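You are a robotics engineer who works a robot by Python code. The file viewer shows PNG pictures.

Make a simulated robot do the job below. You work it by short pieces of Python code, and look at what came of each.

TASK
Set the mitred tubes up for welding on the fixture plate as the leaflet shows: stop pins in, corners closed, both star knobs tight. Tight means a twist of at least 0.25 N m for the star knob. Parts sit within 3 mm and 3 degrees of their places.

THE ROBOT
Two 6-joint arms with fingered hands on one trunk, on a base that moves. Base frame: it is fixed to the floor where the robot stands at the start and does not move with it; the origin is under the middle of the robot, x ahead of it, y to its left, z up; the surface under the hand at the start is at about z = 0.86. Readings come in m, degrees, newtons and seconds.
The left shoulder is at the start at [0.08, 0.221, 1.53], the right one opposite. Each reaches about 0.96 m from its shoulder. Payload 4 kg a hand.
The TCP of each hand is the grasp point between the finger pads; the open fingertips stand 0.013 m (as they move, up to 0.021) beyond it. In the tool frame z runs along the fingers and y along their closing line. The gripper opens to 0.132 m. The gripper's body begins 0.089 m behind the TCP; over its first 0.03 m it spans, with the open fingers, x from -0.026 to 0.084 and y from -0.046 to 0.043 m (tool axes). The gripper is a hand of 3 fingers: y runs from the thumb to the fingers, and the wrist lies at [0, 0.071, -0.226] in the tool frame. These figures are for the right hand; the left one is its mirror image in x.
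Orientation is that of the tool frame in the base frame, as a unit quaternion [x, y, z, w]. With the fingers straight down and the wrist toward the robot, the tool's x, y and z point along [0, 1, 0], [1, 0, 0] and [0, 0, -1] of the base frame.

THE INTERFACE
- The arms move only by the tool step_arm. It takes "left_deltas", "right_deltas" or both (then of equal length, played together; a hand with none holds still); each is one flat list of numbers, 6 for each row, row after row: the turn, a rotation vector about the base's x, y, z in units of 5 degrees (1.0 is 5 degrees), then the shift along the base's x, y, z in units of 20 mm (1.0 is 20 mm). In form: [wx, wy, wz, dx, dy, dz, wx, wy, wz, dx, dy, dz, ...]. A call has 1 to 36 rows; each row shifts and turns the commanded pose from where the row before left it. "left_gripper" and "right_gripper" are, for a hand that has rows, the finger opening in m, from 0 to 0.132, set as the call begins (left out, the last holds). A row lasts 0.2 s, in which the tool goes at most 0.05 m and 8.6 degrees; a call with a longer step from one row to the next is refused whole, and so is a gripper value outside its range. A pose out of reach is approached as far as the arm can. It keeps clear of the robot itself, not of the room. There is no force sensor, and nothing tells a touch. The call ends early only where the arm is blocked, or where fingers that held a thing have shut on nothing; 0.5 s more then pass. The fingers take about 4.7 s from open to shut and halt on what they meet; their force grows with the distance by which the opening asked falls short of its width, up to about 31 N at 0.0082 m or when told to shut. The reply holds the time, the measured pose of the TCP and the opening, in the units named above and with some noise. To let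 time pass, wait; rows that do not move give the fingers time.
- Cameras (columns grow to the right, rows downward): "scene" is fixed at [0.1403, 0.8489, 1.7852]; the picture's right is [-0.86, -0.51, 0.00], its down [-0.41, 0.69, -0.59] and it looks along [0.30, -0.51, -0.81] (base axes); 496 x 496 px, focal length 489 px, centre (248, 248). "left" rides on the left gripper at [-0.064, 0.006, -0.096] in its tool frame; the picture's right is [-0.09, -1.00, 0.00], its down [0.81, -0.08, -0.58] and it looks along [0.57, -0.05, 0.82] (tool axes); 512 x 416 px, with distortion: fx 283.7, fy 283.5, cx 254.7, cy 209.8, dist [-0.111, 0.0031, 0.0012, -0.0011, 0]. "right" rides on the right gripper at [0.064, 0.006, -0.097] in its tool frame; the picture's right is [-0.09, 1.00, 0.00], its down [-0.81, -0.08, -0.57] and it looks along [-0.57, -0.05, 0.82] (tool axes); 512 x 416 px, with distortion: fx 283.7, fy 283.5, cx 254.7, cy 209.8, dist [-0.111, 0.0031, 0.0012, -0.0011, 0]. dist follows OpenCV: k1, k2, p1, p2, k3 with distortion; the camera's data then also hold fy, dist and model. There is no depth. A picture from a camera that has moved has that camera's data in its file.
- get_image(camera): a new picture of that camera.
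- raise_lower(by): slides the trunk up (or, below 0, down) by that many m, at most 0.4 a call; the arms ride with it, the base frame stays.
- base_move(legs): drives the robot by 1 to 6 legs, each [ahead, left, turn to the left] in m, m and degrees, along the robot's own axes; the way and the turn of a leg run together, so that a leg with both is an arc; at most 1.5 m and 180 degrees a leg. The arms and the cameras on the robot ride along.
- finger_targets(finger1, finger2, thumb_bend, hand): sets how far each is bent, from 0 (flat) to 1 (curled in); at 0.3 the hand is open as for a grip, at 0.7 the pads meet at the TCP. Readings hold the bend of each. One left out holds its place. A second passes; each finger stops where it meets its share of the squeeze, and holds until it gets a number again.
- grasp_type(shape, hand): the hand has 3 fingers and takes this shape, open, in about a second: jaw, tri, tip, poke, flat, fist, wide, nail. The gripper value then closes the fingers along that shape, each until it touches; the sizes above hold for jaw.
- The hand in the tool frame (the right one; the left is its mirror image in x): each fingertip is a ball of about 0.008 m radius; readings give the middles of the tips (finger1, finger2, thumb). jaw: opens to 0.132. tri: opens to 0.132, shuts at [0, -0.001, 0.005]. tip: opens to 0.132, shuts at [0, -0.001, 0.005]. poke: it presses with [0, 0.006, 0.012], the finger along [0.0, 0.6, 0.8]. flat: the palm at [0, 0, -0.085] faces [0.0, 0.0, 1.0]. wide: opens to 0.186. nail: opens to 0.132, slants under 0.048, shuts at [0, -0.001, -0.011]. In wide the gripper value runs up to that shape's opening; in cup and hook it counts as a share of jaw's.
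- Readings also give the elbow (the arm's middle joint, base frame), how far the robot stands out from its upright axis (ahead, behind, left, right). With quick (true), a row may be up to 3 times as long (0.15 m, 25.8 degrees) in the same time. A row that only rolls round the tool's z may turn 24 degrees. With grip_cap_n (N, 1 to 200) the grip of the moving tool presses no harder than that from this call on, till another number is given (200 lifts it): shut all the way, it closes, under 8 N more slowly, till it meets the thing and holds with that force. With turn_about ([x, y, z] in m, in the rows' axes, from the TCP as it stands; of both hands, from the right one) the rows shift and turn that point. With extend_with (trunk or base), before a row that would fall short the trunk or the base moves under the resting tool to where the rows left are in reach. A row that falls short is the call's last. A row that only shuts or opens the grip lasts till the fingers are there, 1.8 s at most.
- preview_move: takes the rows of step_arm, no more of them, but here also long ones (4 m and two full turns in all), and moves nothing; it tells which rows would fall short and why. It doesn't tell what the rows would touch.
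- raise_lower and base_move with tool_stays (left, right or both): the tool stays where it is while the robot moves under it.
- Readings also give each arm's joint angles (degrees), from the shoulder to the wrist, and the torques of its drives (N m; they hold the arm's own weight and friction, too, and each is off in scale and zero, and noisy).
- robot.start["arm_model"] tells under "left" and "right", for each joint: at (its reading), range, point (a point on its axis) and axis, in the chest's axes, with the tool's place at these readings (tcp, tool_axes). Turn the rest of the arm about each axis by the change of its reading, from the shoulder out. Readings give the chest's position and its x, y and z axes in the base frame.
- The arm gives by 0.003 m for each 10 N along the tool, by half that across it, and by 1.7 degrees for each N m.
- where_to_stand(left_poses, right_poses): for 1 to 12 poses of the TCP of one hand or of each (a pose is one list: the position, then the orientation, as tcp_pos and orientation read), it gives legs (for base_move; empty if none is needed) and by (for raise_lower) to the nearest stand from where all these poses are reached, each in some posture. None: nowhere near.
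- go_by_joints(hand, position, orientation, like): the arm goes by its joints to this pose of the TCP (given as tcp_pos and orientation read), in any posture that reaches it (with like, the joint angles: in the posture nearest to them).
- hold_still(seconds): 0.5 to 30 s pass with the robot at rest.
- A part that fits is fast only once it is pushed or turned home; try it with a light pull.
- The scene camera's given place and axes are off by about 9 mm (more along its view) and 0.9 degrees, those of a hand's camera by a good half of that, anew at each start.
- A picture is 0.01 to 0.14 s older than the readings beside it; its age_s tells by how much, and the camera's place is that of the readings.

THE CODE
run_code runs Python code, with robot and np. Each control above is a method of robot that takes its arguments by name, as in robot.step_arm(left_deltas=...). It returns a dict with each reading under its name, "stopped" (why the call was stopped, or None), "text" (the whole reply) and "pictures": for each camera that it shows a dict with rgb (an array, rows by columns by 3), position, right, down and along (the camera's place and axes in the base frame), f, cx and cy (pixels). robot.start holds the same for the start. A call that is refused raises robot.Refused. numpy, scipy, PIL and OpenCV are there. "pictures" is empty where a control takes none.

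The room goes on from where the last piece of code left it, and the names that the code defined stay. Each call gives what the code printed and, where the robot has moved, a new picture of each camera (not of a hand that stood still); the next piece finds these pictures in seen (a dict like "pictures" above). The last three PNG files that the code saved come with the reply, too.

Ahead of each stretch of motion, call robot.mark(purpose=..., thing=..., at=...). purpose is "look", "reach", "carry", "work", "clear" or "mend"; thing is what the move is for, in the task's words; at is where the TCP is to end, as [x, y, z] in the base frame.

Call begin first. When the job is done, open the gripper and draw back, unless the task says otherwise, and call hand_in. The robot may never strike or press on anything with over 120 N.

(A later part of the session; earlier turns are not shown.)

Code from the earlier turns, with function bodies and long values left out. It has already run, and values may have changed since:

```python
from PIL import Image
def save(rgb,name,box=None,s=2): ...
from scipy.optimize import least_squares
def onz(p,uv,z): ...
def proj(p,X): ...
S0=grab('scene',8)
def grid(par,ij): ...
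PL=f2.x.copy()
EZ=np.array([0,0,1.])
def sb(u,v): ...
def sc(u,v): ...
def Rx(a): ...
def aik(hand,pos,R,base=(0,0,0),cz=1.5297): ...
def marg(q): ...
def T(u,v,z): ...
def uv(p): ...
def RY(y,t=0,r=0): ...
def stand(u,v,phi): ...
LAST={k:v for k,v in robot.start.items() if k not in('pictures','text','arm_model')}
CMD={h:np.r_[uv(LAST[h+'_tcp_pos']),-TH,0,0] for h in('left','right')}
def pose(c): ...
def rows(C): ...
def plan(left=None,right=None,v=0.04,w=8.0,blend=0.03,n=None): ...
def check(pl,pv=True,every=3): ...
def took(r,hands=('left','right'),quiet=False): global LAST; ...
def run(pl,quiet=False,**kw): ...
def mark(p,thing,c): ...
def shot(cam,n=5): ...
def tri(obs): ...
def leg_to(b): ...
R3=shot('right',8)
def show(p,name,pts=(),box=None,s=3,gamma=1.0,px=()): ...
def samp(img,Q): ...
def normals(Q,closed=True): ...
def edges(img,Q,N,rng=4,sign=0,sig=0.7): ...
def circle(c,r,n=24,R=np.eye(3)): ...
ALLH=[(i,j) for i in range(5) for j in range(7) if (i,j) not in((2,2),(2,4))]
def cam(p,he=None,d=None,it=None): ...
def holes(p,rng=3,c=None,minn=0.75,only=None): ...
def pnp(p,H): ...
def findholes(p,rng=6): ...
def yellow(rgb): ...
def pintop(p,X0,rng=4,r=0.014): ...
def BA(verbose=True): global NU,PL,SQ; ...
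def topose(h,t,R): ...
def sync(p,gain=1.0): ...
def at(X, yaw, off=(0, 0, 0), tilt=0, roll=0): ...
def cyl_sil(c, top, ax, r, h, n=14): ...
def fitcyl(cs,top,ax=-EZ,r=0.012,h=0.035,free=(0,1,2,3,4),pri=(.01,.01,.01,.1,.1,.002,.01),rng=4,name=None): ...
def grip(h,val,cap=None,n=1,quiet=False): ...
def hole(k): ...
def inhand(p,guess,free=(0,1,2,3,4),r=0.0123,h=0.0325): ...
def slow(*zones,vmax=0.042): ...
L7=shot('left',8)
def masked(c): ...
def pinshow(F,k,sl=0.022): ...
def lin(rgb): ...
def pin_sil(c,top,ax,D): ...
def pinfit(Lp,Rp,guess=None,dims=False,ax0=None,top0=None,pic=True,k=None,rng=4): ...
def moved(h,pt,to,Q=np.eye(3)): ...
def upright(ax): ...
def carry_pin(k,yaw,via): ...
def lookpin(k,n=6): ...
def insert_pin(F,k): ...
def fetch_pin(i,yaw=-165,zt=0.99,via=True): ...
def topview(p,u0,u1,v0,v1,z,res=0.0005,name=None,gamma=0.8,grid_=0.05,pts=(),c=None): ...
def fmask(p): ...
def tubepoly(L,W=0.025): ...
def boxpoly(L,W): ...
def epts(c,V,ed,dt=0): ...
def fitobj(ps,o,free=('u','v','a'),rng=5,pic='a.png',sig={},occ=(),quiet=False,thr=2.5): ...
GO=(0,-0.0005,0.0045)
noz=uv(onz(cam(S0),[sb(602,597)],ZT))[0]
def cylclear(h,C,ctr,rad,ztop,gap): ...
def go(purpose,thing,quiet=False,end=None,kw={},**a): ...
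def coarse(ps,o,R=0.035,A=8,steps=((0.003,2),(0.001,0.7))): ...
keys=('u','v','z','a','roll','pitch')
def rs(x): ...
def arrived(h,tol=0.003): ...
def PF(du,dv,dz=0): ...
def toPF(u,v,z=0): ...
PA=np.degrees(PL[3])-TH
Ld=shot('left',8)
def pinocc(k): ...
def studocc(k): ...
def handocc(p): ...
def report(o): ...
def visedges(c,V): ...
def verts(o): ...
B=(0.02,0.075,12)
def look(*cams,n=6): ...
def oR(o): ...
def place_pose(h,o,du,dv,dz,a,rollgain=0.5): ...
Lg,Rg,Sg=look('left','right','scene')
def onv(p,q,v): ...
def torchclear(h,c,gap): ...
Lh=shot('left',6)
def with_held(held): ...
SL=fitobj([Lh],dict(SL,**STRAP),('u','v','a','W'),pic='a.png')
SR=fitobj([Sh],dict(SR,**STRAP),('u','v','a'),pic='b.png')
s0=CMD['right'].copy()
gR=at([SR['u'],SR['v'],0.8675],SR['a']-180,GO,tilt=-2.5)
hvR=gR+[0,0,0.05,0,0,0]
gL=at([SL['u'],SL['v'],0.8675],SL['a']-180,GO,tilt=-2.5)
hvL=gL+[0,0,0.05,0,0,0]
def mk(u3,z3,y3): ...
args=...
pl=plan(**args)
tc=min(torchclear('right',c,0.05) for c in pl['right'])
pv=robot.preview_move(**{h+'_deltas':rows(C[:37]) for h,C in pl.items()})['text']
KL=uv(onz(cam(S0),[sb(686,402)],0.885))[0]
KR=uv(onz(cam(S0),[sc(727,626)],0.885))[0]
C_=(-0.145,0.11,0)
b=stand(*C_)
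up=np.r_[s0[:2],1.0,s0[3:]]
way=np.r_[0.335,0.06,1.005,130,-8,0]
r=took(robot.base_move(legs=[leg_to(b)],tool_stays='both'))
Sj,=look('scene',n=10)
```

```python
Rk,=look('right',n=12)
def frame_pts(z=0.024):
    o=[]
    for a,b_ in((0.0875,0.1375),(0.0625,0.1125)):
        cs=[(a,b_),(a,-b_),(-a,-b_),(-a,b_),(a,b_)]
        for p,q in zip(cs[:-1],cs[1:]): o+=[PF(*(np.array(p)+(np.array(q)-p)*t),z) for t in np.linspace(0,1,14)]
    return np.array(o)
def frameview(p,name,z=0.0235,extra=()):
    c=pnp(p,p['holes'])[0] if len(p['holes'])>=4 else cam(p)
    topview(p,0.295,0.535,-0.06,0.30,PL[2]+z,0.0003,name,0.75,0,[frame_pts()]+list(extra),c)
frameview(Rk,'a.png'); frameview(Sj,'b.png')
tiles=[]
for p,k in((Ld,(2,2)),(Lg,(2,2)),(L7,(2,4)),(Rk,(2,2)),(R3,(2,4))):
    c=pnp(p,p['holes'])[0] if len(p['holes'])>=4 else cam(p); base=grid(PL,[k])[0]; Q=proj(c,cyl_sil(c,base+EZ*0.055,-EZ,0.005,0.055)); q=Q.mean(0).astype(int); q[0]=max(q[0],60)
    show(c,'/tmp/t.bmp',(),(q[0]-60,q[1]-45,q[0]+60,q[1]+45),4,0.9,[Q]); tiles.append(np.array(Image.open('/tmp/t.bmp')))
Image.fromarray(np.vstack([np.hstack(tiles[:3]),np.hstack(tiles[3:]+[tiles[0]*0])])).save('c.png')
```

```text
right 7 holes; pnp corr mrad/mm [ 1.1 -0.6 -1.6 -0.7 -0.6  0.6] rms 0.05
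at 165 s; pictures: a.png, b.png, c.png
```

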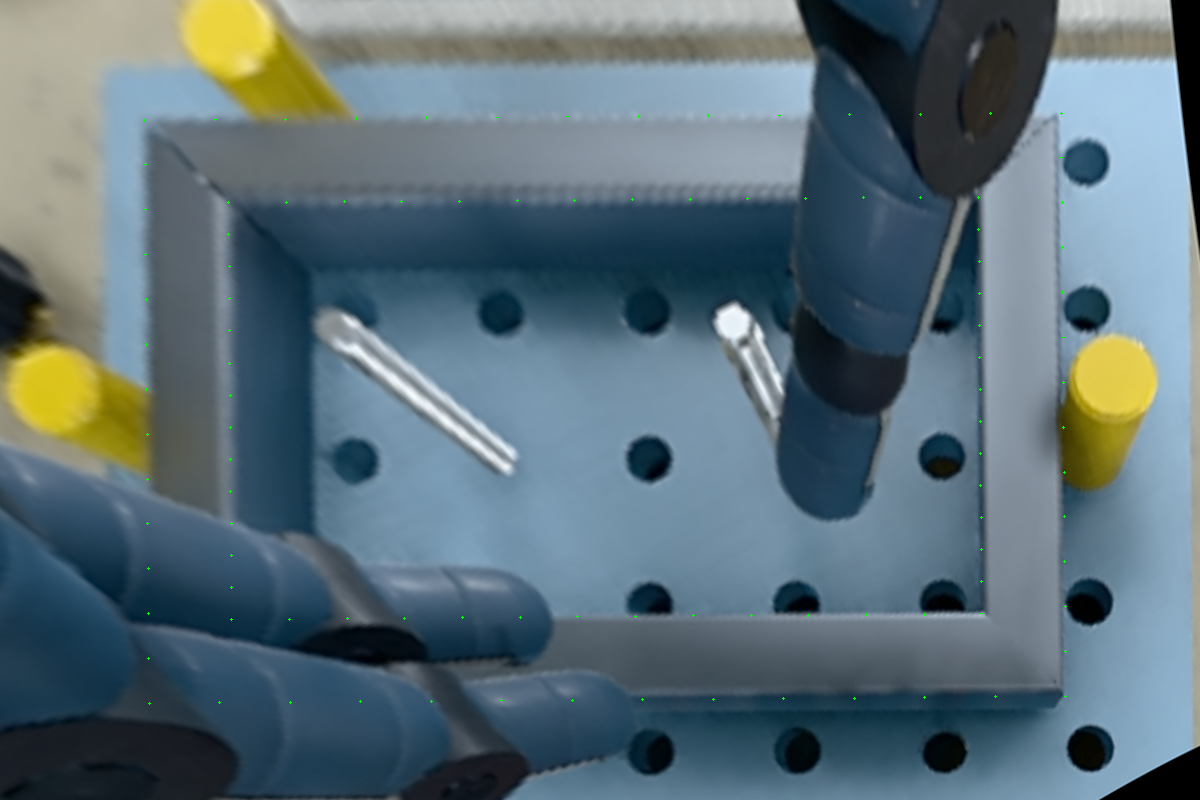

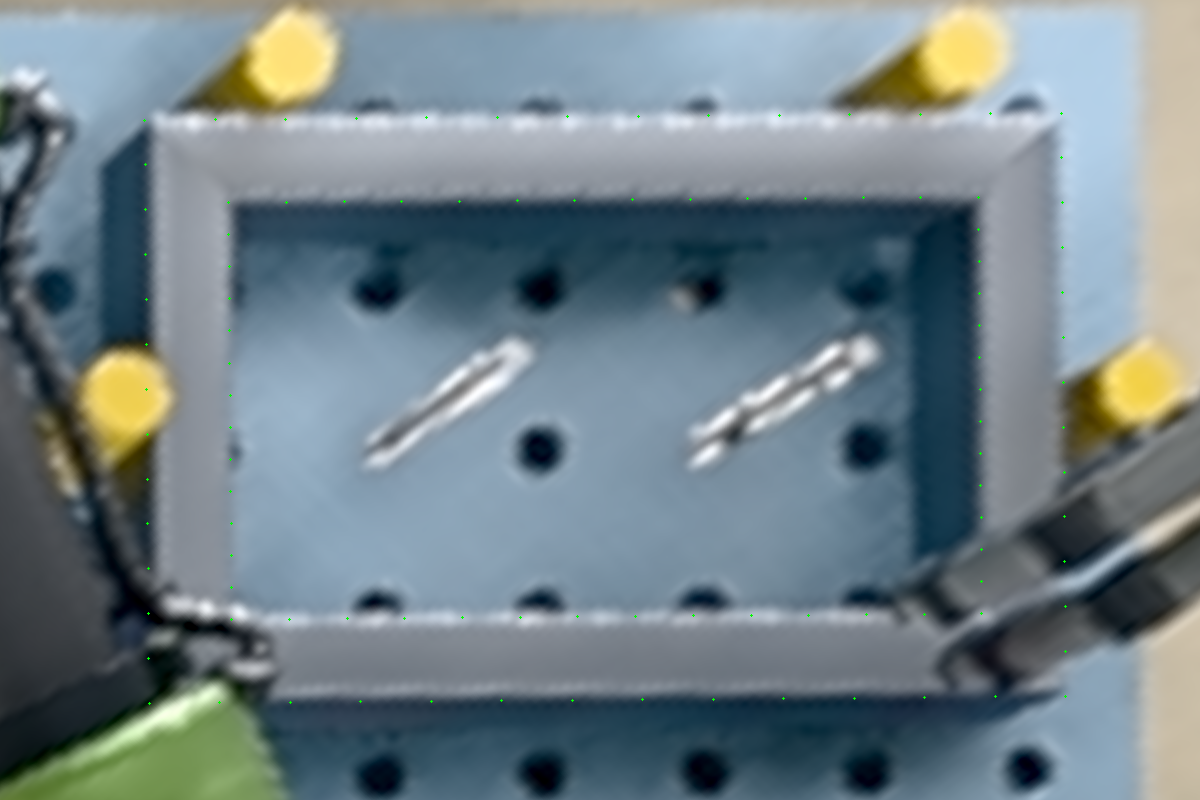

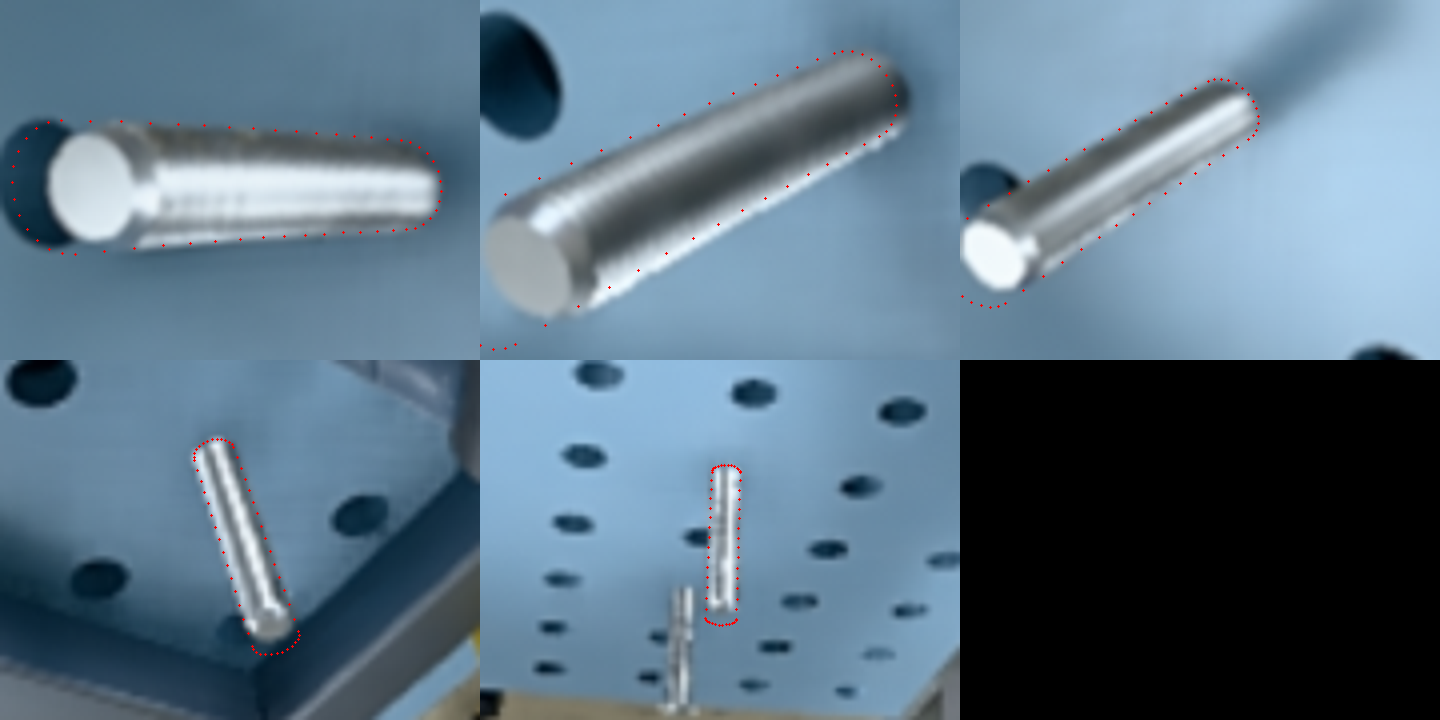

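```python
Lk=shot('left',4); sync(Lk,0.7); sync(Rk,0.7)
def mk(t1,t2): return dict(right=[np.r_[0.34,-0.03,1.005,50,t1,0],np.r_[0.32,-0.13,1.0,-30,t2,0],np.r_[0.285,-0.27,0.985,-102,-10,0],np.r_[gR[0]-0.015,gR[1],0.96,gR[3:]+[0,-3,0]],hvR],left=[hvL],v=slow((hvR,0,0.015),vmax=0.04),w=8.3,blend=[0.1,0.1,0.1,0.03])
for a_ in ((-20,-20),(-25,-22),(-30,-25)):
    pl=plan(**mk(*a_)); m=min(marg(aik('right',*pose(c),LAST['robot x, y, heading'],1.562)) for c in pl['right']); tc=min(torchclear('right',c,0.05) for c in pl['right']); print(a_,m,tc,len(pl['right']))
    if m>2: break
if m>2 and tc>0.035 and len(pl['right'])<=37:
    r=go('reach','clamp straps',end=gR,kw=dict(left_gripper=0.044),**mk(*a_))
    Ra=shot('right',8); La=shot('left',8)
    SL2=fitobj([La],SL,('u','v','a','W'),pic='a.png',rng=6); SR2=fitobj([Ra],SR,('u','v','a','W'),pic='b.png',rng=8)
```

```text
sync left [-1.7  0.9 -0.7] [-0.04 -0.21 -0.11]
sync right [ 0.4  1.3 -0.1] [0.16 0.04 0.29]
(-20, -20) -9.950248459092563 0.04531546392259761 36
(-25, -22) -6.9127491323081784 0.04526500941504605 36
(-30, -25) -3.5061673427526188 0.04518808441897333 36
at 165 s; pictures: none, as the robot has not moved
```

```python
for a_ in ((-36,-30),(-38,-34),(-42,-36)):
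    pl=plan(**mk(*a_)); ms=[marg(aik('right',*pose(c),LAST['robot x, y, heading'],1.562)) for c in pl['right']]; m=min(ms); tc=min(torchclear('right',c,0.05) for c in pl['right']); print(a_,np.round(ms),tc,len(pl['right']))
    if m>2: break
if m>2 and tc>0.035 and len(pl['right'])<=37:
    r=go('reach','clamp straps',end=gR,kw=dict(left_gripper=0.044),**mk(*a_))
    Ra=shot('right',8); La=shot('left',8)
    SL2=fitobj([La],SL,('u','v','a','W'),pic='a.png',rng=6); SR2=fitobj([Ra],SR,('u','v','a','W'),pic='b.png',rng=8)
```

```text
(-36, -30) [19. 18. 15. 13. 10.  8.  7.  6.  5.  5.  5.  6.  6.  6.  5.  5.  4.  3.  3.  2.  1.  1.  1.  0.  0.  0.  1.  2.  3.  5.  7. 10. 12. 17. 18. 16.] 0.04505860994626791 36
(-38, -34) [19. 18. 15. 13. 10.  8.  7.  6.  6.  6.  7.  7.  8.  8.  9.  8.  8.  7.  7.  6.  5.  4.  4.  3.  2.  2.  2.  3.  4.  5.  7. 10. 12. 17. 18. 16.] 0.04499315098252034 36
(-42, -36) [19. 18. 16. 13. 11.  9.  8.  7.  8.  8.  9. 10. 11. 12. 13. 12. 12. 11. 10. 10.  8.  7.  6.  5.  4.  3.  2.  2.  3.  4.  5.  8. 10. 12. 17. 18. 16.] 0.045081496285503564 37
left 36 rows; margins [29, 29, 28, 28, 28, 28, 28, 27, 27, 27, 27, 26, 26, 26, 26, 25, 25, 25, 25, 25, 24, 24, 24, 24, 23, 23, 23, 23, 22, 22, 22, 21, 21, 21, 21, 20, 20] end q [  26.   20.    0.   64.  -36.  -69. -107.]
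right 36 rows; margins [19, 18, 15, 12, 10, 9, 7, 7, 7, 8, 9, 10, 11, 12, 12, 12, 11, 11, 10, 9, 8, 7, 6, 4, 3, 3, 2, 2, 3, 4, 5, 7, 9, 12, 17, 17, 16] end q [ 38.  26.   0.  55.  35. -94.  70.]
t173.6 left [  0.3888   0.6064   0.9212 -90.7309  -2.6431   0.1048] err mm [ 0.6 -0.8 -0.8] deg [-0.23 -0.14  0.1 ] gap 0.0447 chest z 1.5624
t173.6 right [   0.374    -0.3791    0.9234 -109.017    -2.7101   -0.2785] err mm [-0.5  0.4  1.4] deg [ 0.08 -0.21 -0.28] gap 0.0447 chest z 1.5624
{'u': (0.3871, 0.0002), 'v': (0.6066, 0.0001), 'a': (89.4649, 0.0657), 'W': (0.0272, 0.0001)} med px 0.11 [55]
{'u': (0.3706, 0.0002), 'v': (-0.3752, 0.0001), 'a': (71.2601, 0.0645), 'W': (0.0274, 0.0001)} med px 0.1 [56]
at 174 s; pictures: scene, right, left, a.png, b.png
```

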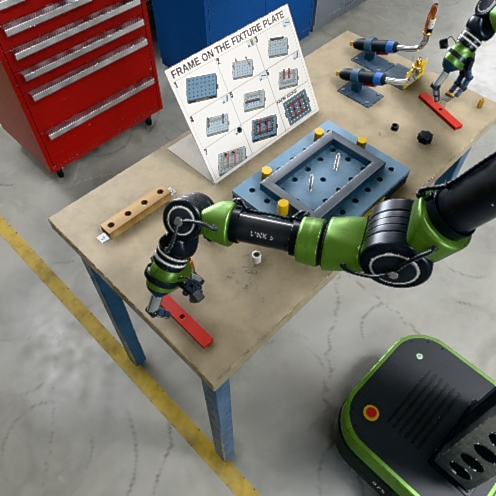

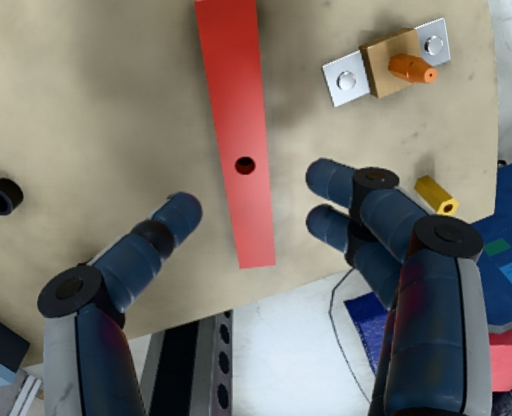

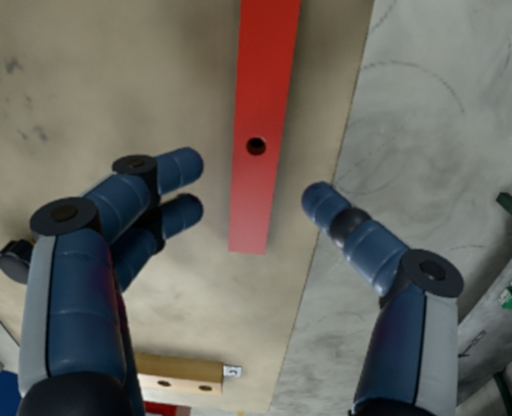

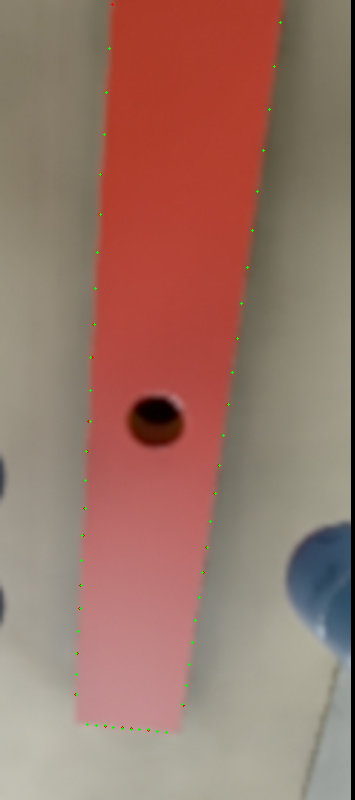

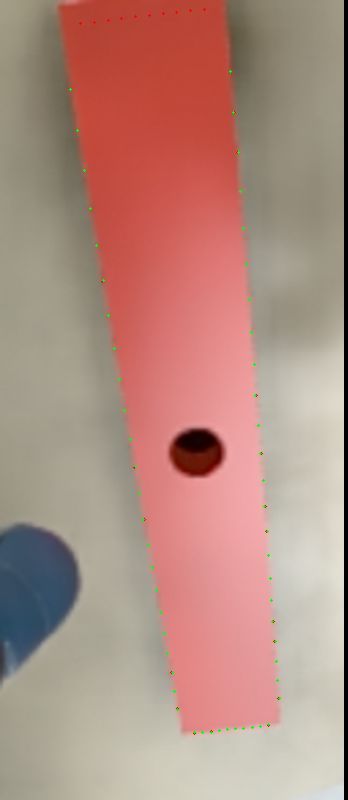

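```python
def fitcircle(c,X0,r,Rm=np.eye(3),rng=4,ch=0,sign=1,freer=True,thr=4):
    x=np.zeros(3); img=np.asarray(c['rgb'],float)[...,ch]
    mod=lambda x:circle(X0+Rm[:,0]*x[0]+Rm[:,1]*x[1],r+x[2],48,Rm)
    for it in range(4):
        Q=proj(c,mod(x)); N=normals(Q); E,st=edges(img,Q,N,rng if it<2 else 1.5,sign); g=st>thr
        s=least_squares(lambda x:np.r_[((proj(c,mod(x))-E)*N).sum(1)[g]/0.3,x[2]/(0.002 if freer else 1e-6)],x,x_scale=.001,loss='soft_l1'); x=s.x
    return X0+Rm[:,0]*x[0]+Rm[:,1]*x[1],r+x[2],np.median(np.abs(s.fun))*.3
obs=[]
for p,q in((Lh,(263,106)),(La,(256,146)),(Ra,(245,165))):
    X,r_,e=fitcircle(cam(p),onz(cam(p),[q],0.871)[0],0.006); print(uv(X),r_,e); obs.append((cam(p),proj(cam(p),X)[0]))
print(tri(obs[:2]))
o=fitobj([La,Lh],dict(SL2,z=0.871,H=0.012),('u','v','a','W','z'),pic=None)
print('ends R',uv(onz(cam(Ra),[(224,-1.5),(257,266.5)],0.871)))
for nm,p,q in(('a.png',La,(256,146)),('b.png',Ra,(245,165))):
    c=cam(p); X,r_,e=fitcircle(c,onz(c,[q],0.871)[0],0.006); show(c,nm,[circle(X,r_),circle(X-EZ*0.010,r_),circle(X-EZ*0.012,r_)],(q[0]-22,q[1]-25,q[0]+22,q[1]+19),14,0.6)
```

```text
[0.3863 0.6074 0.871 ] 0.005411441879543796 0.1007812182142518
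[0.385  0.6065 0.871 ] 0.0054505670596650835 0.09697283838734211
[ 0.373  -0.3761  0.871 ] 0.0057409613025918476 0.09744458877389388
(array([0.3946, 0.6067, 0.8478]), [0.5, 0.5])
{'u': (0.3927, 0.0013), 'v': (0.6066, 0.0001), 'a': (89.4907, 0.0773), 'W': (0.0283, 0.0003), 'z': (0.8631, 0.0015)} med px 0.32 [56, 49]
ends R [[ 0.4517 -0.4029  0.871 ]
 [ 0.2941 -0.3491  0.871 ]]
at 174 s; pictures: a.png, b.png
```

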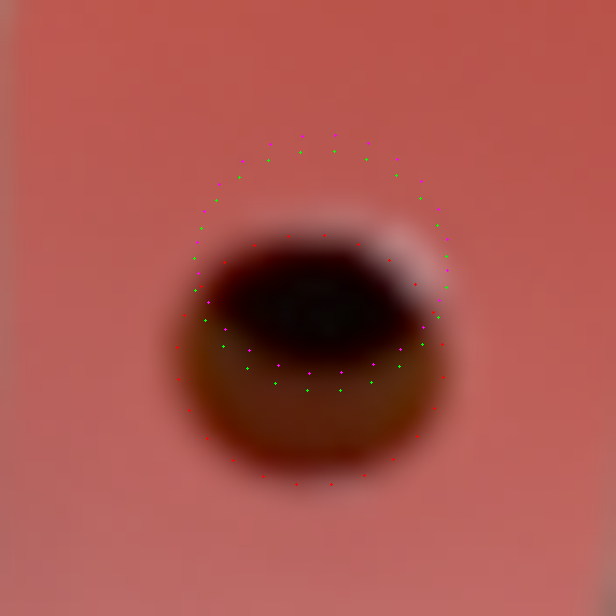

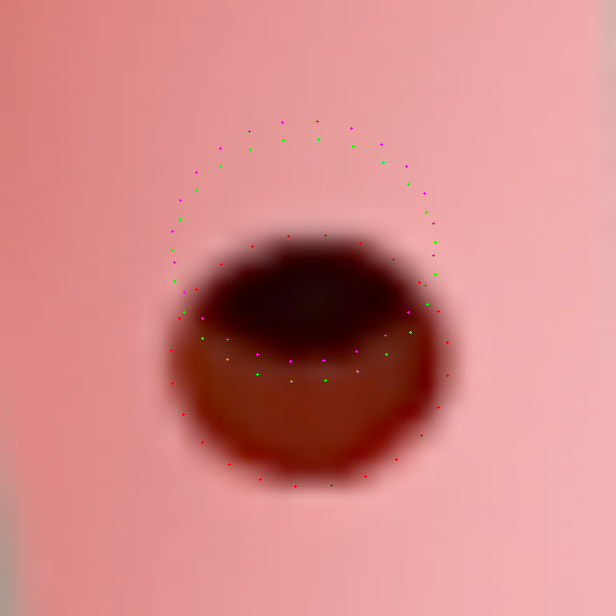

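```python
sync(La,0.7); sync(Ra,0.7)
STRAP=dict(kind='box',L=0.1665,W=0.027,H=0.012,z=0.871)
gL=at([0.3853,0.6066,0.8677],89.47-180,GO,tilt=-2.5); gR=at([0.373,-0.3761,0.8677],71.26-180,GO,tilt=-2.5)
r=go('reach','clamp straps',left=[gL+[0,0,0.028,0,0,0],gL],right=[gR+[0,0,0.028,0,0,0],gR],v=0.011,blend=0.012)
print(r['left_joint torques'],r['right_joint torques'])
def straphole(p,guess=(0,0,0.0012),c=None):
    c=c or cam(p); t,R=cam(p)['T']; X,r_,e=fitcircle(c,t+R@np.array(guess),0.0057,rng=7); X,r_,e=fitcircle(c,X,r_)
    print(p['cam'],'hole',uv(X),'r',round(r_*1000,2),'err',round(e,2),'in tool',np.round(R.T@(X-t)*1000,1),'px',proj(c,X)[0]); return X,R.T@(X-t)
La=shot('left',5); Ra=shot('right',5); a=straphole(La)[1]; b_=straphole(Ra)[1]
if arrived('left') and arrived('right') and np.abs(a[:2]).max()<0.003 and np.abs(b_[:2]).max()<0.003:
    r=took(robot.step_arm(left_deltas=[0.]*6,right_deltas=[0.]*6,left_gripper=0.0,right_gripper=0.0,grip_cap_n=25)); print(r['left_fingertips'],r['right_fingertips'],r['left_joint torques'],r['right_joint torques'])
    Lb=shot('left',8); Rb=shot('right',8); straphole(Lb); straphole(Rb)
```

```text
sync left [ 0.7 -0.2 -0. ] [-0.25 -0.09  0.1 ]
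sync right [-0.1 -0.3  0.7] [ 0.13 -0.13 -0.22]
left 7 rows; margins [20, 20, 19, 18, 17, 16, 15, 14] end q [  26.   23.    0.   51.  -39.  -61. -101.]
right 7 rows; margins [16, 16, 15, 13, 12, 10, 9, 8] end q [ 38.  30.   0.  39.  36. -85.  63.]
t175.6 left [  0.3857   0.6071   0.8753 -90.7315  -2.1741   0.1607] err mm [0.4 0.8 3.1] deg [-0.2   0.33  0.16] gap 0.0439 chest z 1.5637
t175.6 right [   0.3725   -0.3777    0.8747 -109.0255   -1.9988    0.1099] err mm [-0.4 -1.3  2.5] deg [-0.29  0.5   0.11] gap 0.0452 chest z 1.5637
[-1.26, 14.38, -0.58, 5.05, 0.11, -0.05, -0.04] [1.68, 11.68, -3.07, 1.77, -0.23, 0.34, -0.1]
left hole [0.3835 0.6072 0.8742] r 5.52 err 0.11 in tool [-2.9  0.2  1.2] px [250.7383 193.3681]
right hole [ 0.3749 -0.3781  0.8737] r 5.62 err 0.19 in tool [ 1.7 -0.5  1.2] px [252.3773 208.4477]
at 176 s; pictures: scene, right, left
```

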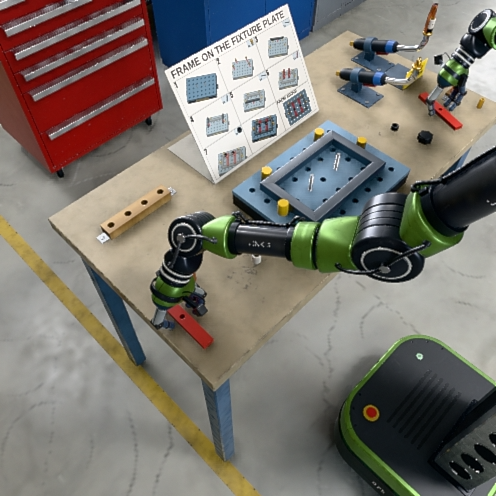

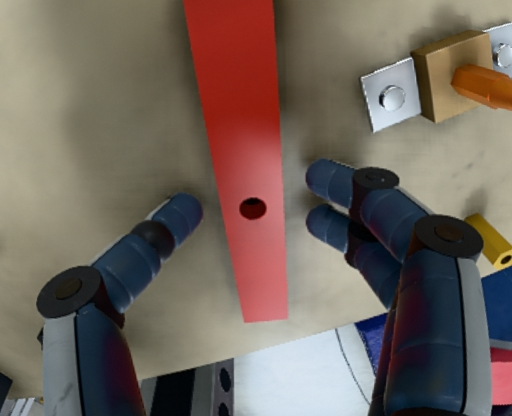

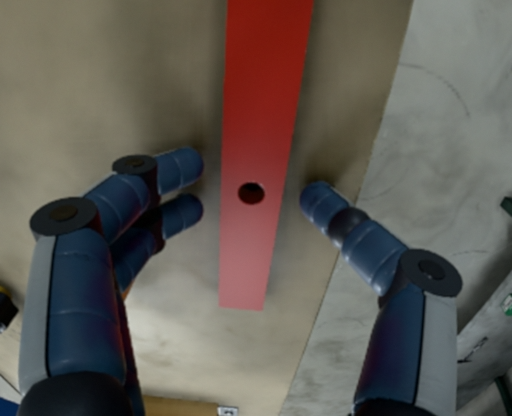

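```python
pl={'left':np.array([CMD['left'],CMD['left']+[0,0,0.0026,0,0,0],CMD['left']+[0,0,0.0026,0,0,0]]),'right':np.array([CMD['right'],CMD['right']+[0,0,0.0022,0,0,0],CMD['right']+[0,0,0.0022,0,0,0]])}
r=run(pl,left_gripper=0.0,right_gripper=0.0,grip_cap_n=25); print(r['left_fingertips'],r['right_fingertips'],r['left_joint torques'],r['right_joint torques'])
Lb=shot('left',8); Rb=shot('right',8); straphole(Lb,(0,0,0.004)); straphole(Rb,(0,0,0.004))
```

```text
t176.6 left [  0.3861   0.6055   0.8756 -90.7301  -2.4158   0.0759] err mm [ 0.8 -0.8  0.8] deg [-0.2   0.08  0.08] gap 0.0252 chest z 1.5631
t176.6 right [   0.3722   -0.3778    0.8747 -109.1305   -2.3152   -0.1532] err mm [-0.7 -1.4  0.3] deg [-0.39  0.18 -0.15] gap 0.026 chest z 1.5631
[[-0.0124, 0.0194, 0.0049], [0.0118, 0.0209, 0.0046], [0.0001, -0.0226, 0.0042]] [[0.0121, 0.0194, 0.0058], [-0.0124, 0.021, 0.0046], [0.0004, -0.0232, 0.0039]] [-0.83, 15.71, -0.87, 7.0, -0.13, -0.14, -0.21] [0.93, 13.18, -3.45, 4.09, 0.39, 0.29, -0.14]
left hole [0.3853 0.6065 0.8717] r 5.6 err 0.12 in tool [-0.9 -0.6  4. ] px [252.2542 194.0937]
right hole [ 0.3728 -0.3775  0.8708] r 5.76 err 0.1 in tool [ 0.1 -0.9  4. ] px [251.9865 207.9579]
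at 177 s; pictures: scene, right, left
```

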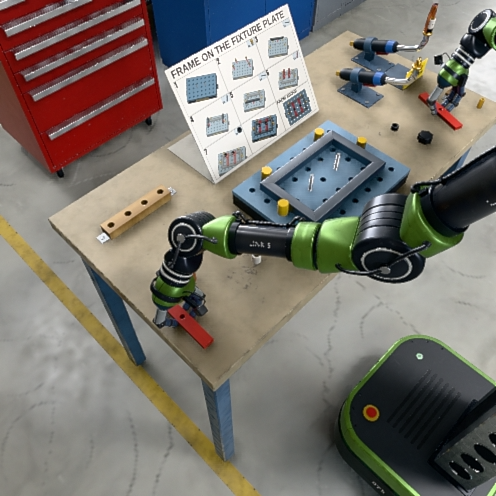

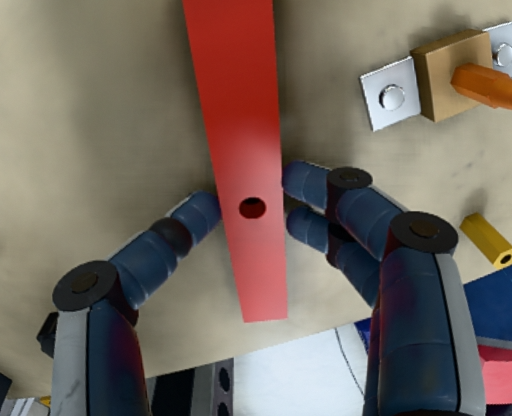

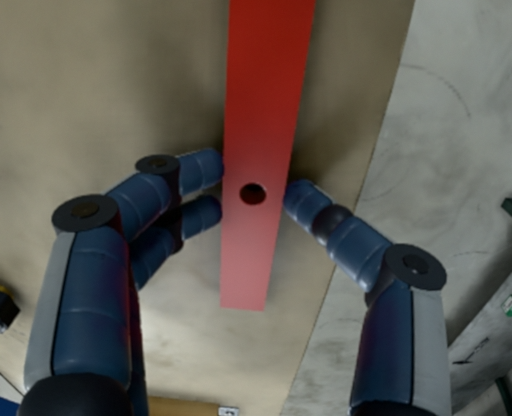

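```python
r=took(robot.step_arm(left_deltas=[0.]*6,right_deltas=[0.]*6)); print(r['left_fingertips'],r['right_fingertips'],r['left_joint torques'],r['right_joint torques'])
Lb=shot('left',8); Rb=shot('right',8); hl=straphole(Lb,(0,0,0.004)); hr=straphole(Rb,(0,0,0.004))
oL=fitobj([Lb],dict(STRAP,u=0.3853,v=0.6065,a=89.47,z=0.8715),('u','v','a','W'),pic='a.png'); oR_=fitobj([Rb],dict(STRAP,u=0.373,v=-0.3775,a=71.26,z=0.871),('u','v','a','W'),pic='b.png')
```

```text
t177.4 left [  0.3863   0.6067   0.8738 -90.7282  -2.6575  -0.0089] err mm [ 1.   0.4 -1. ] deg [-0.2  -0.16 -0.01] gap 0.0247 chest z 1.5621
t177.4 right [   0.372    -0.3776    0.8739 -109.0216   -2.5356   -0.0908] err mm [-0.9 -1.2 -0.5] deg [-0.28 -0.04 -0.09] gap 0.0236 chest z 1.5621
[[-0.0116, 0.0192, 0.0048], [0.0121, 0.0191, 0.0043], [-0.0004, -0.0193, 0.0033]] [[0.0119, 0.0181, 0.0049], [-0.0124, 0.0188, 0.0051], [-0.0004, -0.0202, 0.0037]] [-0.49, 16.69, -0.46, 6.75, -0.18, -0.1, -0.14] [0.33, 14.55, -2.92, 4.29, 0.68, 0.11, -0.24]
left hole [0.3857 0.6067 0.8708] r 5.64 err 0.1 in tool [-0.1 -0.3  4. ] px [251.494  195.5832]
right hole [ 0.3718 -0.3771  0.8695] r 5.82 err 0.1 in tool [-0.5 -0.3  4. ] px [253.447  208.9976]
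{'u': (0.3853, 0.0002), 'v': (0.6068, 0.0), 'a': (89.3929, 0.0543), 'W': (0.0269, 0.0001)} med px 0.1 [46]
{'u': (0.3731, 0.0002), 'v': (-0.3775, 0.0001), 'a': (71.1667, 0.0506), 'W': (0.0269, 0.0001)} med px 0.12 [46]
at 177 s; pictures: scene, a.png, b.png
```

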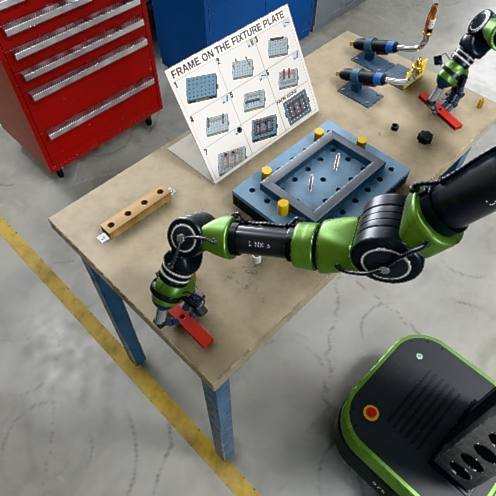

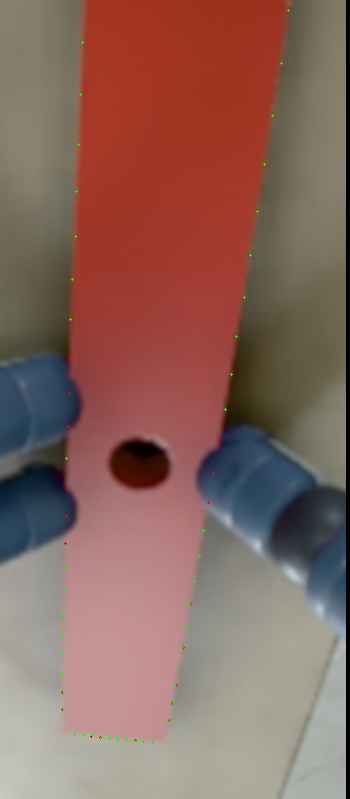

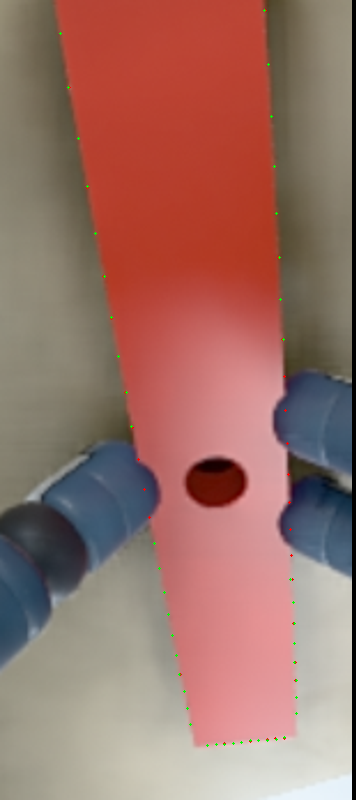

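```python
sync(Lb,0.5); sync(Rb,0.5)
s0=CMD['left'].copy(); HO=(-0.0005,-0.0003,0.0033)
hv=at(PF(0,0.05,0.052+0.005+0.012),-90+PA,HO,tilt=-2.5)
r=go('carry','clamp strap',end=hv-[0,0,0.032,0,0,0],left=[np.r_[s0[:2],0.998],np.r_[hv[:2],0.998,hv[3:]],hv],v=slow((s0,0.005,0.007),(hv,0.0,0.008),vmax=0.03),blend=[0.03,0.012])
Lm,Sm=look('left','scene',n=8)
cl=pnp(Lm,Lm['holes'])[0]
X,_=straphole(Lm,HO,cl); print('hole-stud',(toPF(*uv(X))-[0,0.05,0.052])*1000)
q=uv(X); o=fitobj([Lm,Sm],dict(STRAP,u=q[0],v=q[1],z=q[2],a=90+PA),keys,rng=4); report(o)
```

```text
sync left [ 0.5  0.3 -0. ] [-0.25 -0.15 -0.03]
sync right [-0.6 -1.  -1. ] [-0.27  0.07 -0.08]
left 24 rows; margins [14, 15, 16, 17, 19, 22, 25, 28, 30, 28, 26, 23, 21, 19, 17, 15, 13, 11, 9, 8, 6, 5, 6, 7, 7] end q [ -25.   23.    0.   69.  -35. -107.  -71.]
t183.4 left [  0.4139   0.1694   0.9826 -89.2369  -2.6457   0.0704] err mm [1.1 1.  1.2] deg [ 0.33 -0.15  0.07] gap 0.0239 chest z 1.5631
left hole [0.4125 0.1684 0.9798] r 5.65 err 0.1 in tool [-0.9  1.   3.4] px [252.3016 194.9175]
hole-stud [ 0.2475 -0.2057 18.7083]
{'u': (0.4116, 0.0003), 'v': (0.17, 0.0001), 'z': (0.9801, 0.0002), 'a': (90.9182, 0.0625), 'roll': (0.7868, 0.8277), 'pitch': (-1.0908, 0.1686)} med px 0.25 [46, 102]
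plate frame mm [-0.6 51.5 71. ] a 90.48 pitch -1.09 roll 0.79
at 183 s; pictures: scene, left, a.png
```

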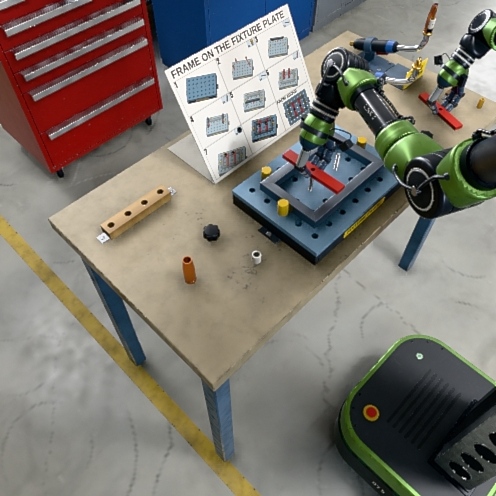

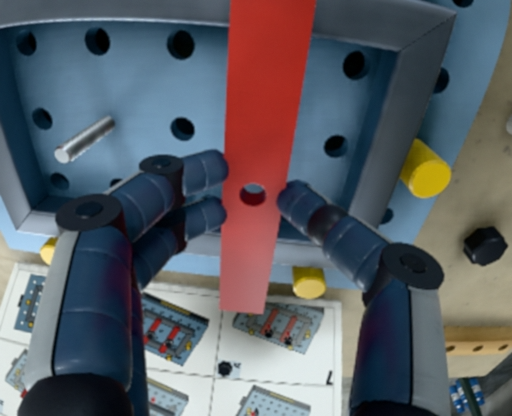

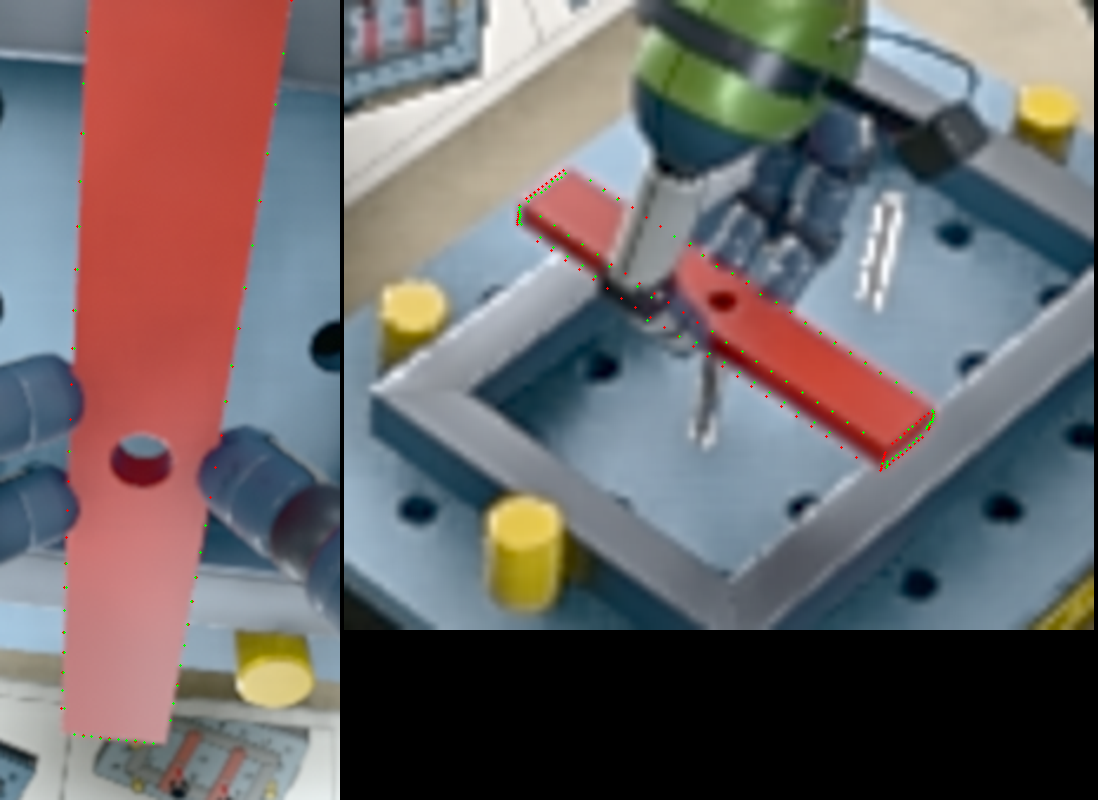

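```python
def holes(p,rng=3,c=None,minn=0.65,only=None):
    c=c or cam(p); out={}; img=np.asarray(p['rgb'],float); fm=fmask(p).astype(float)[...,None]
    for k in (only or ALLH):
        if k in((0,1),(0,5),(2,0),(2,6)): continue
        X=grid(PL,[k])[0]; Q=proj(c,circle(X,0.008,32))
        if Q.min()<3 or Q[:,0].max()>img.shape[1]-4 or Q[:,1].max()>img.shape[0]-4: continue
        if samp(fm,Q).mean()>0.6: continue
        N=normals(Q); sz=np.linalg.norm(Q-Q.mean(0),axis=1).min()
        if sz<1.8: continue
        best=None
        for dx in np.arange(-rng,rng+.1,1):
            for dy in np.arange(-rng,rng+.1,1):
                sco=np.mean(samp(img[...,2:],Q+[dx,dy]+N*1.0)-samp(img[...,2:],Q+[dx,dy]-N*1.8))
                if best is None or sco>best[0]: best=(sco,np.array([dx,dy],float))
        if best[0]<18: continue
        o=best[1]; ok=False
        for it in range(3):
            E,st=edges(img[...,2],Q+o-N*0.5,N,1.8,1); oc=samp(img,E+N*2.5)
            g=(st>5)&(oc[:,2]>oc[:,0]*1.15)&(oc[:,2]>0.65*np.percentile(oc[:,2],75))
            if g.mean()<minn: ok=False; break
            A=np.c_[N[g],np.ones(g.sum())]; bb=((E-Q-o)*N).sum(1)[g]; x=np.linalg.lstsq(A,bb,rcond=None)[0]; o=o+x[:2]
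            ok=np.std(A@x-bb)<0.4 and -1.7<x[2]<0.8
        if ok: out[k]=proj(c,X)[0]+o
    return out
findholes(Lm); findholes(Sm,2); print(list(Lm['holes']),list(Sm['holes']))
def strapcheck(Hp,Sp,dv,a):
    c=pnp(Hp,Hp['holes'])[0]; cs=pnp(Sp,Sp['holes'])[0] if len(Sp['holes'])>3 else cam(Sp)
    X,_=straphole(Hp,HO,c); print('hole-stud',(toPF(*uv(X))-[0,dv,0.052])*1000)
    X2,r_,e=fitcircle(cs,X,0.005,rng=2); Y,e=tri([(c,proj(c,X)[0]),(cs,proj(cs,X2)[0])]); print('triangulated',(toPF(*Y)-[0,dv,0.052])*1000,e)
    q=uv(X); o=fitobj([Hp,Sp],dict(STRAP,u=q[0],v=q[1],z=q[2],a=a+PA),keys,rng=4); report(o)
    q=proj(c,X)[0].astype(int); show(c,'b.png',[circle(T(*PF(0,dv,0.052)),0.004),circle(X,0.0057),circle(X-EZ*0.012,0.0057)],(q[0]-30,q[1]-40,q[0]+30,q[1]+20),10,0.7)
    return X,o
X,o=strapcheck(Lm,Sm,0.05,90)
```

```text
left 6 holes; pnp corr mrad/mm [-0.9  0.3 -1.3 -0.2 -1.8 -0.8] rms 0.06
scene 6 holes; pnp corr mrad/mm [ 0.3  0.4  0.6 -0.  -0.6  0.1] rms 0.03
[(2, 1), (2, 3), (2, 5), (3, 1), (3, 3), (3, 4)] [(0, 0), (1, 0), (2, 5), (3, 0), (4, 0), (4, 3)]
left hole [0.4122 0.168  0.9798] r 5.59 err 0.1 in tool [-1.2  1.4  3.4] px [252.3026 194.9217]
hole-stud [-0.0453 -0.5657 18.7083]
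triangulated [ 0.8806 -0.5628 17.2498] [0.0, 0.0]
{'u': (0.4129, 0.0002), 'v': (0.1681, 0.0001), 'z': (0.9785, 0.0002), 'a': (90.8386, 0.0573), 'roll': (0.8504, 0.9171), 'pitch': (-1.1144, 0.1502)} med px 0.21 [46, 103]
plate frame mm [ 0.6 49.6 69.4] a 90.4 pitch -1.11 roll 0.85
at 183 s; pictures: a.png, b.png
```

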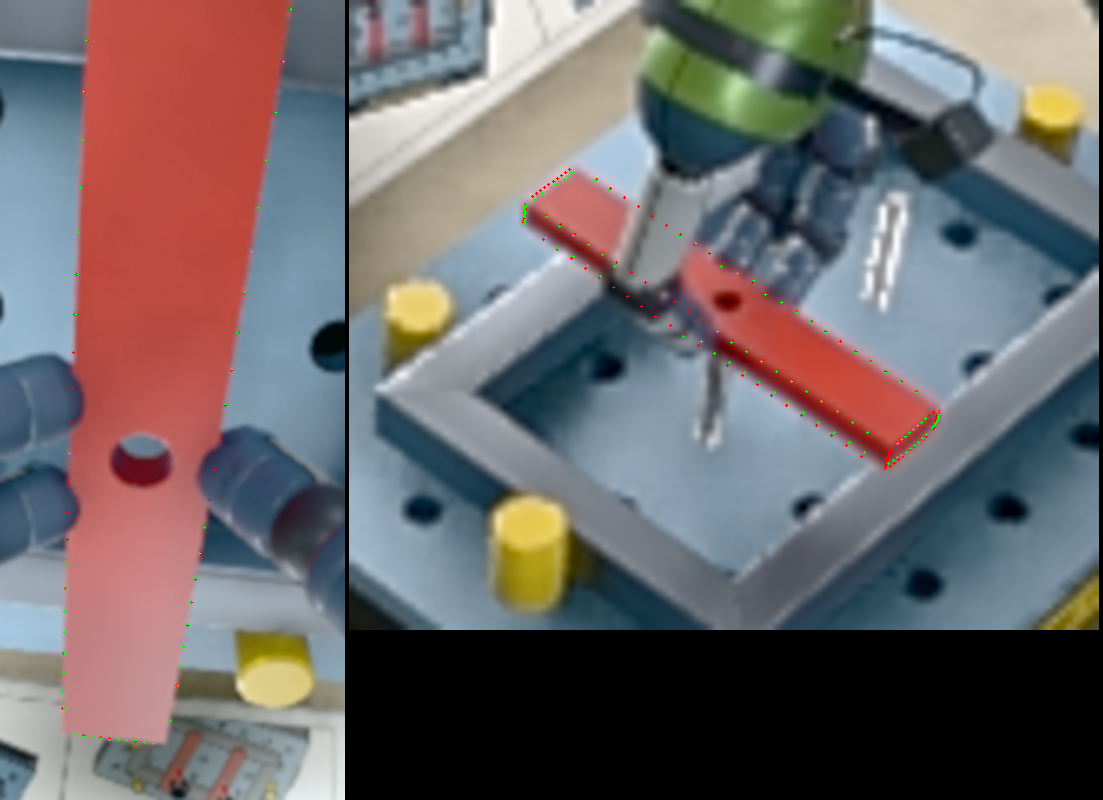

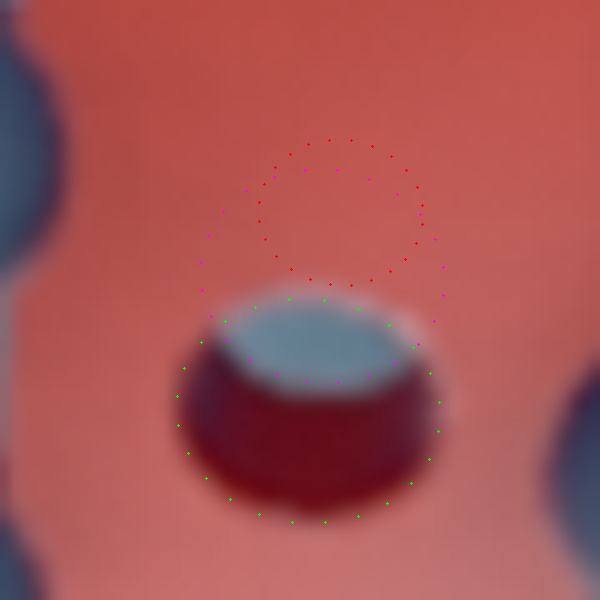

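```python
c1=place_pose('left',o,0,0.05,0.066,90,0.3); print(c1-CMD['left'],LAST['left_joint torques'])
r=run(plan(left=[c1,c1-[0,0,0.0062,0,0,0]],v=0.003,w=1,blend=0.001)); print(r['left_joint torques'],r['left_fingertips'])
Lm,Sm=look('left','scene',n=6); X,o=strapcheck(Lm,Sm,0.05,90)
```

```text
[-0.0006  0.0004 -0.0034 -0.3534 -0.2624 -1.1139] [0.33, 20.73, -1.61, 9.23, -0.83, -0.25, -0.19]
t184.8 left [  0.4124   0.1685   0.9724 -89.7753  -2.9059  -1.1555] err mm [ 0.1 -0.3  0.6] deg [ 0.14 -0.14 -0.04] gap 0.0239 chest z 1.5631
[0.5, 22.04, -1.01, 9.41, -0.67, -0.25, -0.09] [[-0.0116, 0.0192, 0.0048], [0.0121, 0.0191, 0.0043], [-0.0004, -0.0193, 0.0033]]
left 4 holes; pnp corr mrad/mm [-2.7  0.9 -2.  -0.2 -1.  -0.2] rms 0.08
scene 5 holes; pnp corr mrad/mm [ 0.1  0.7  0.6  0.3 -0.2  0.1] rms 0.44
left hole [0.4115 0.1684 0.9694] r 5.55 err 0.1 in tool [-1.   0.8  3.4] px [252.4048 194.9232]
hole-stud [-0.785  -0.2209  8.2862]
triangulated [-0.3955 -0.2329  8.1939] [0.3, 0.3]
{'u': (0.4115, 0.0003), 'v': (0.1685, 0.0001), 'z': (0.9689, 0.0002), 'a': (90.1531, 0.0575), 'roll': (0.0681, 0.9385), 'pitch': (0.104, 0.1823)} med px 0.23 [45, 101]
plate frame mm [-0.7 49.9 59.8] a 89.72 pitch 0.1 roll 0.07
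at 185 s; pictures: scene, left, a.png, b.png
```

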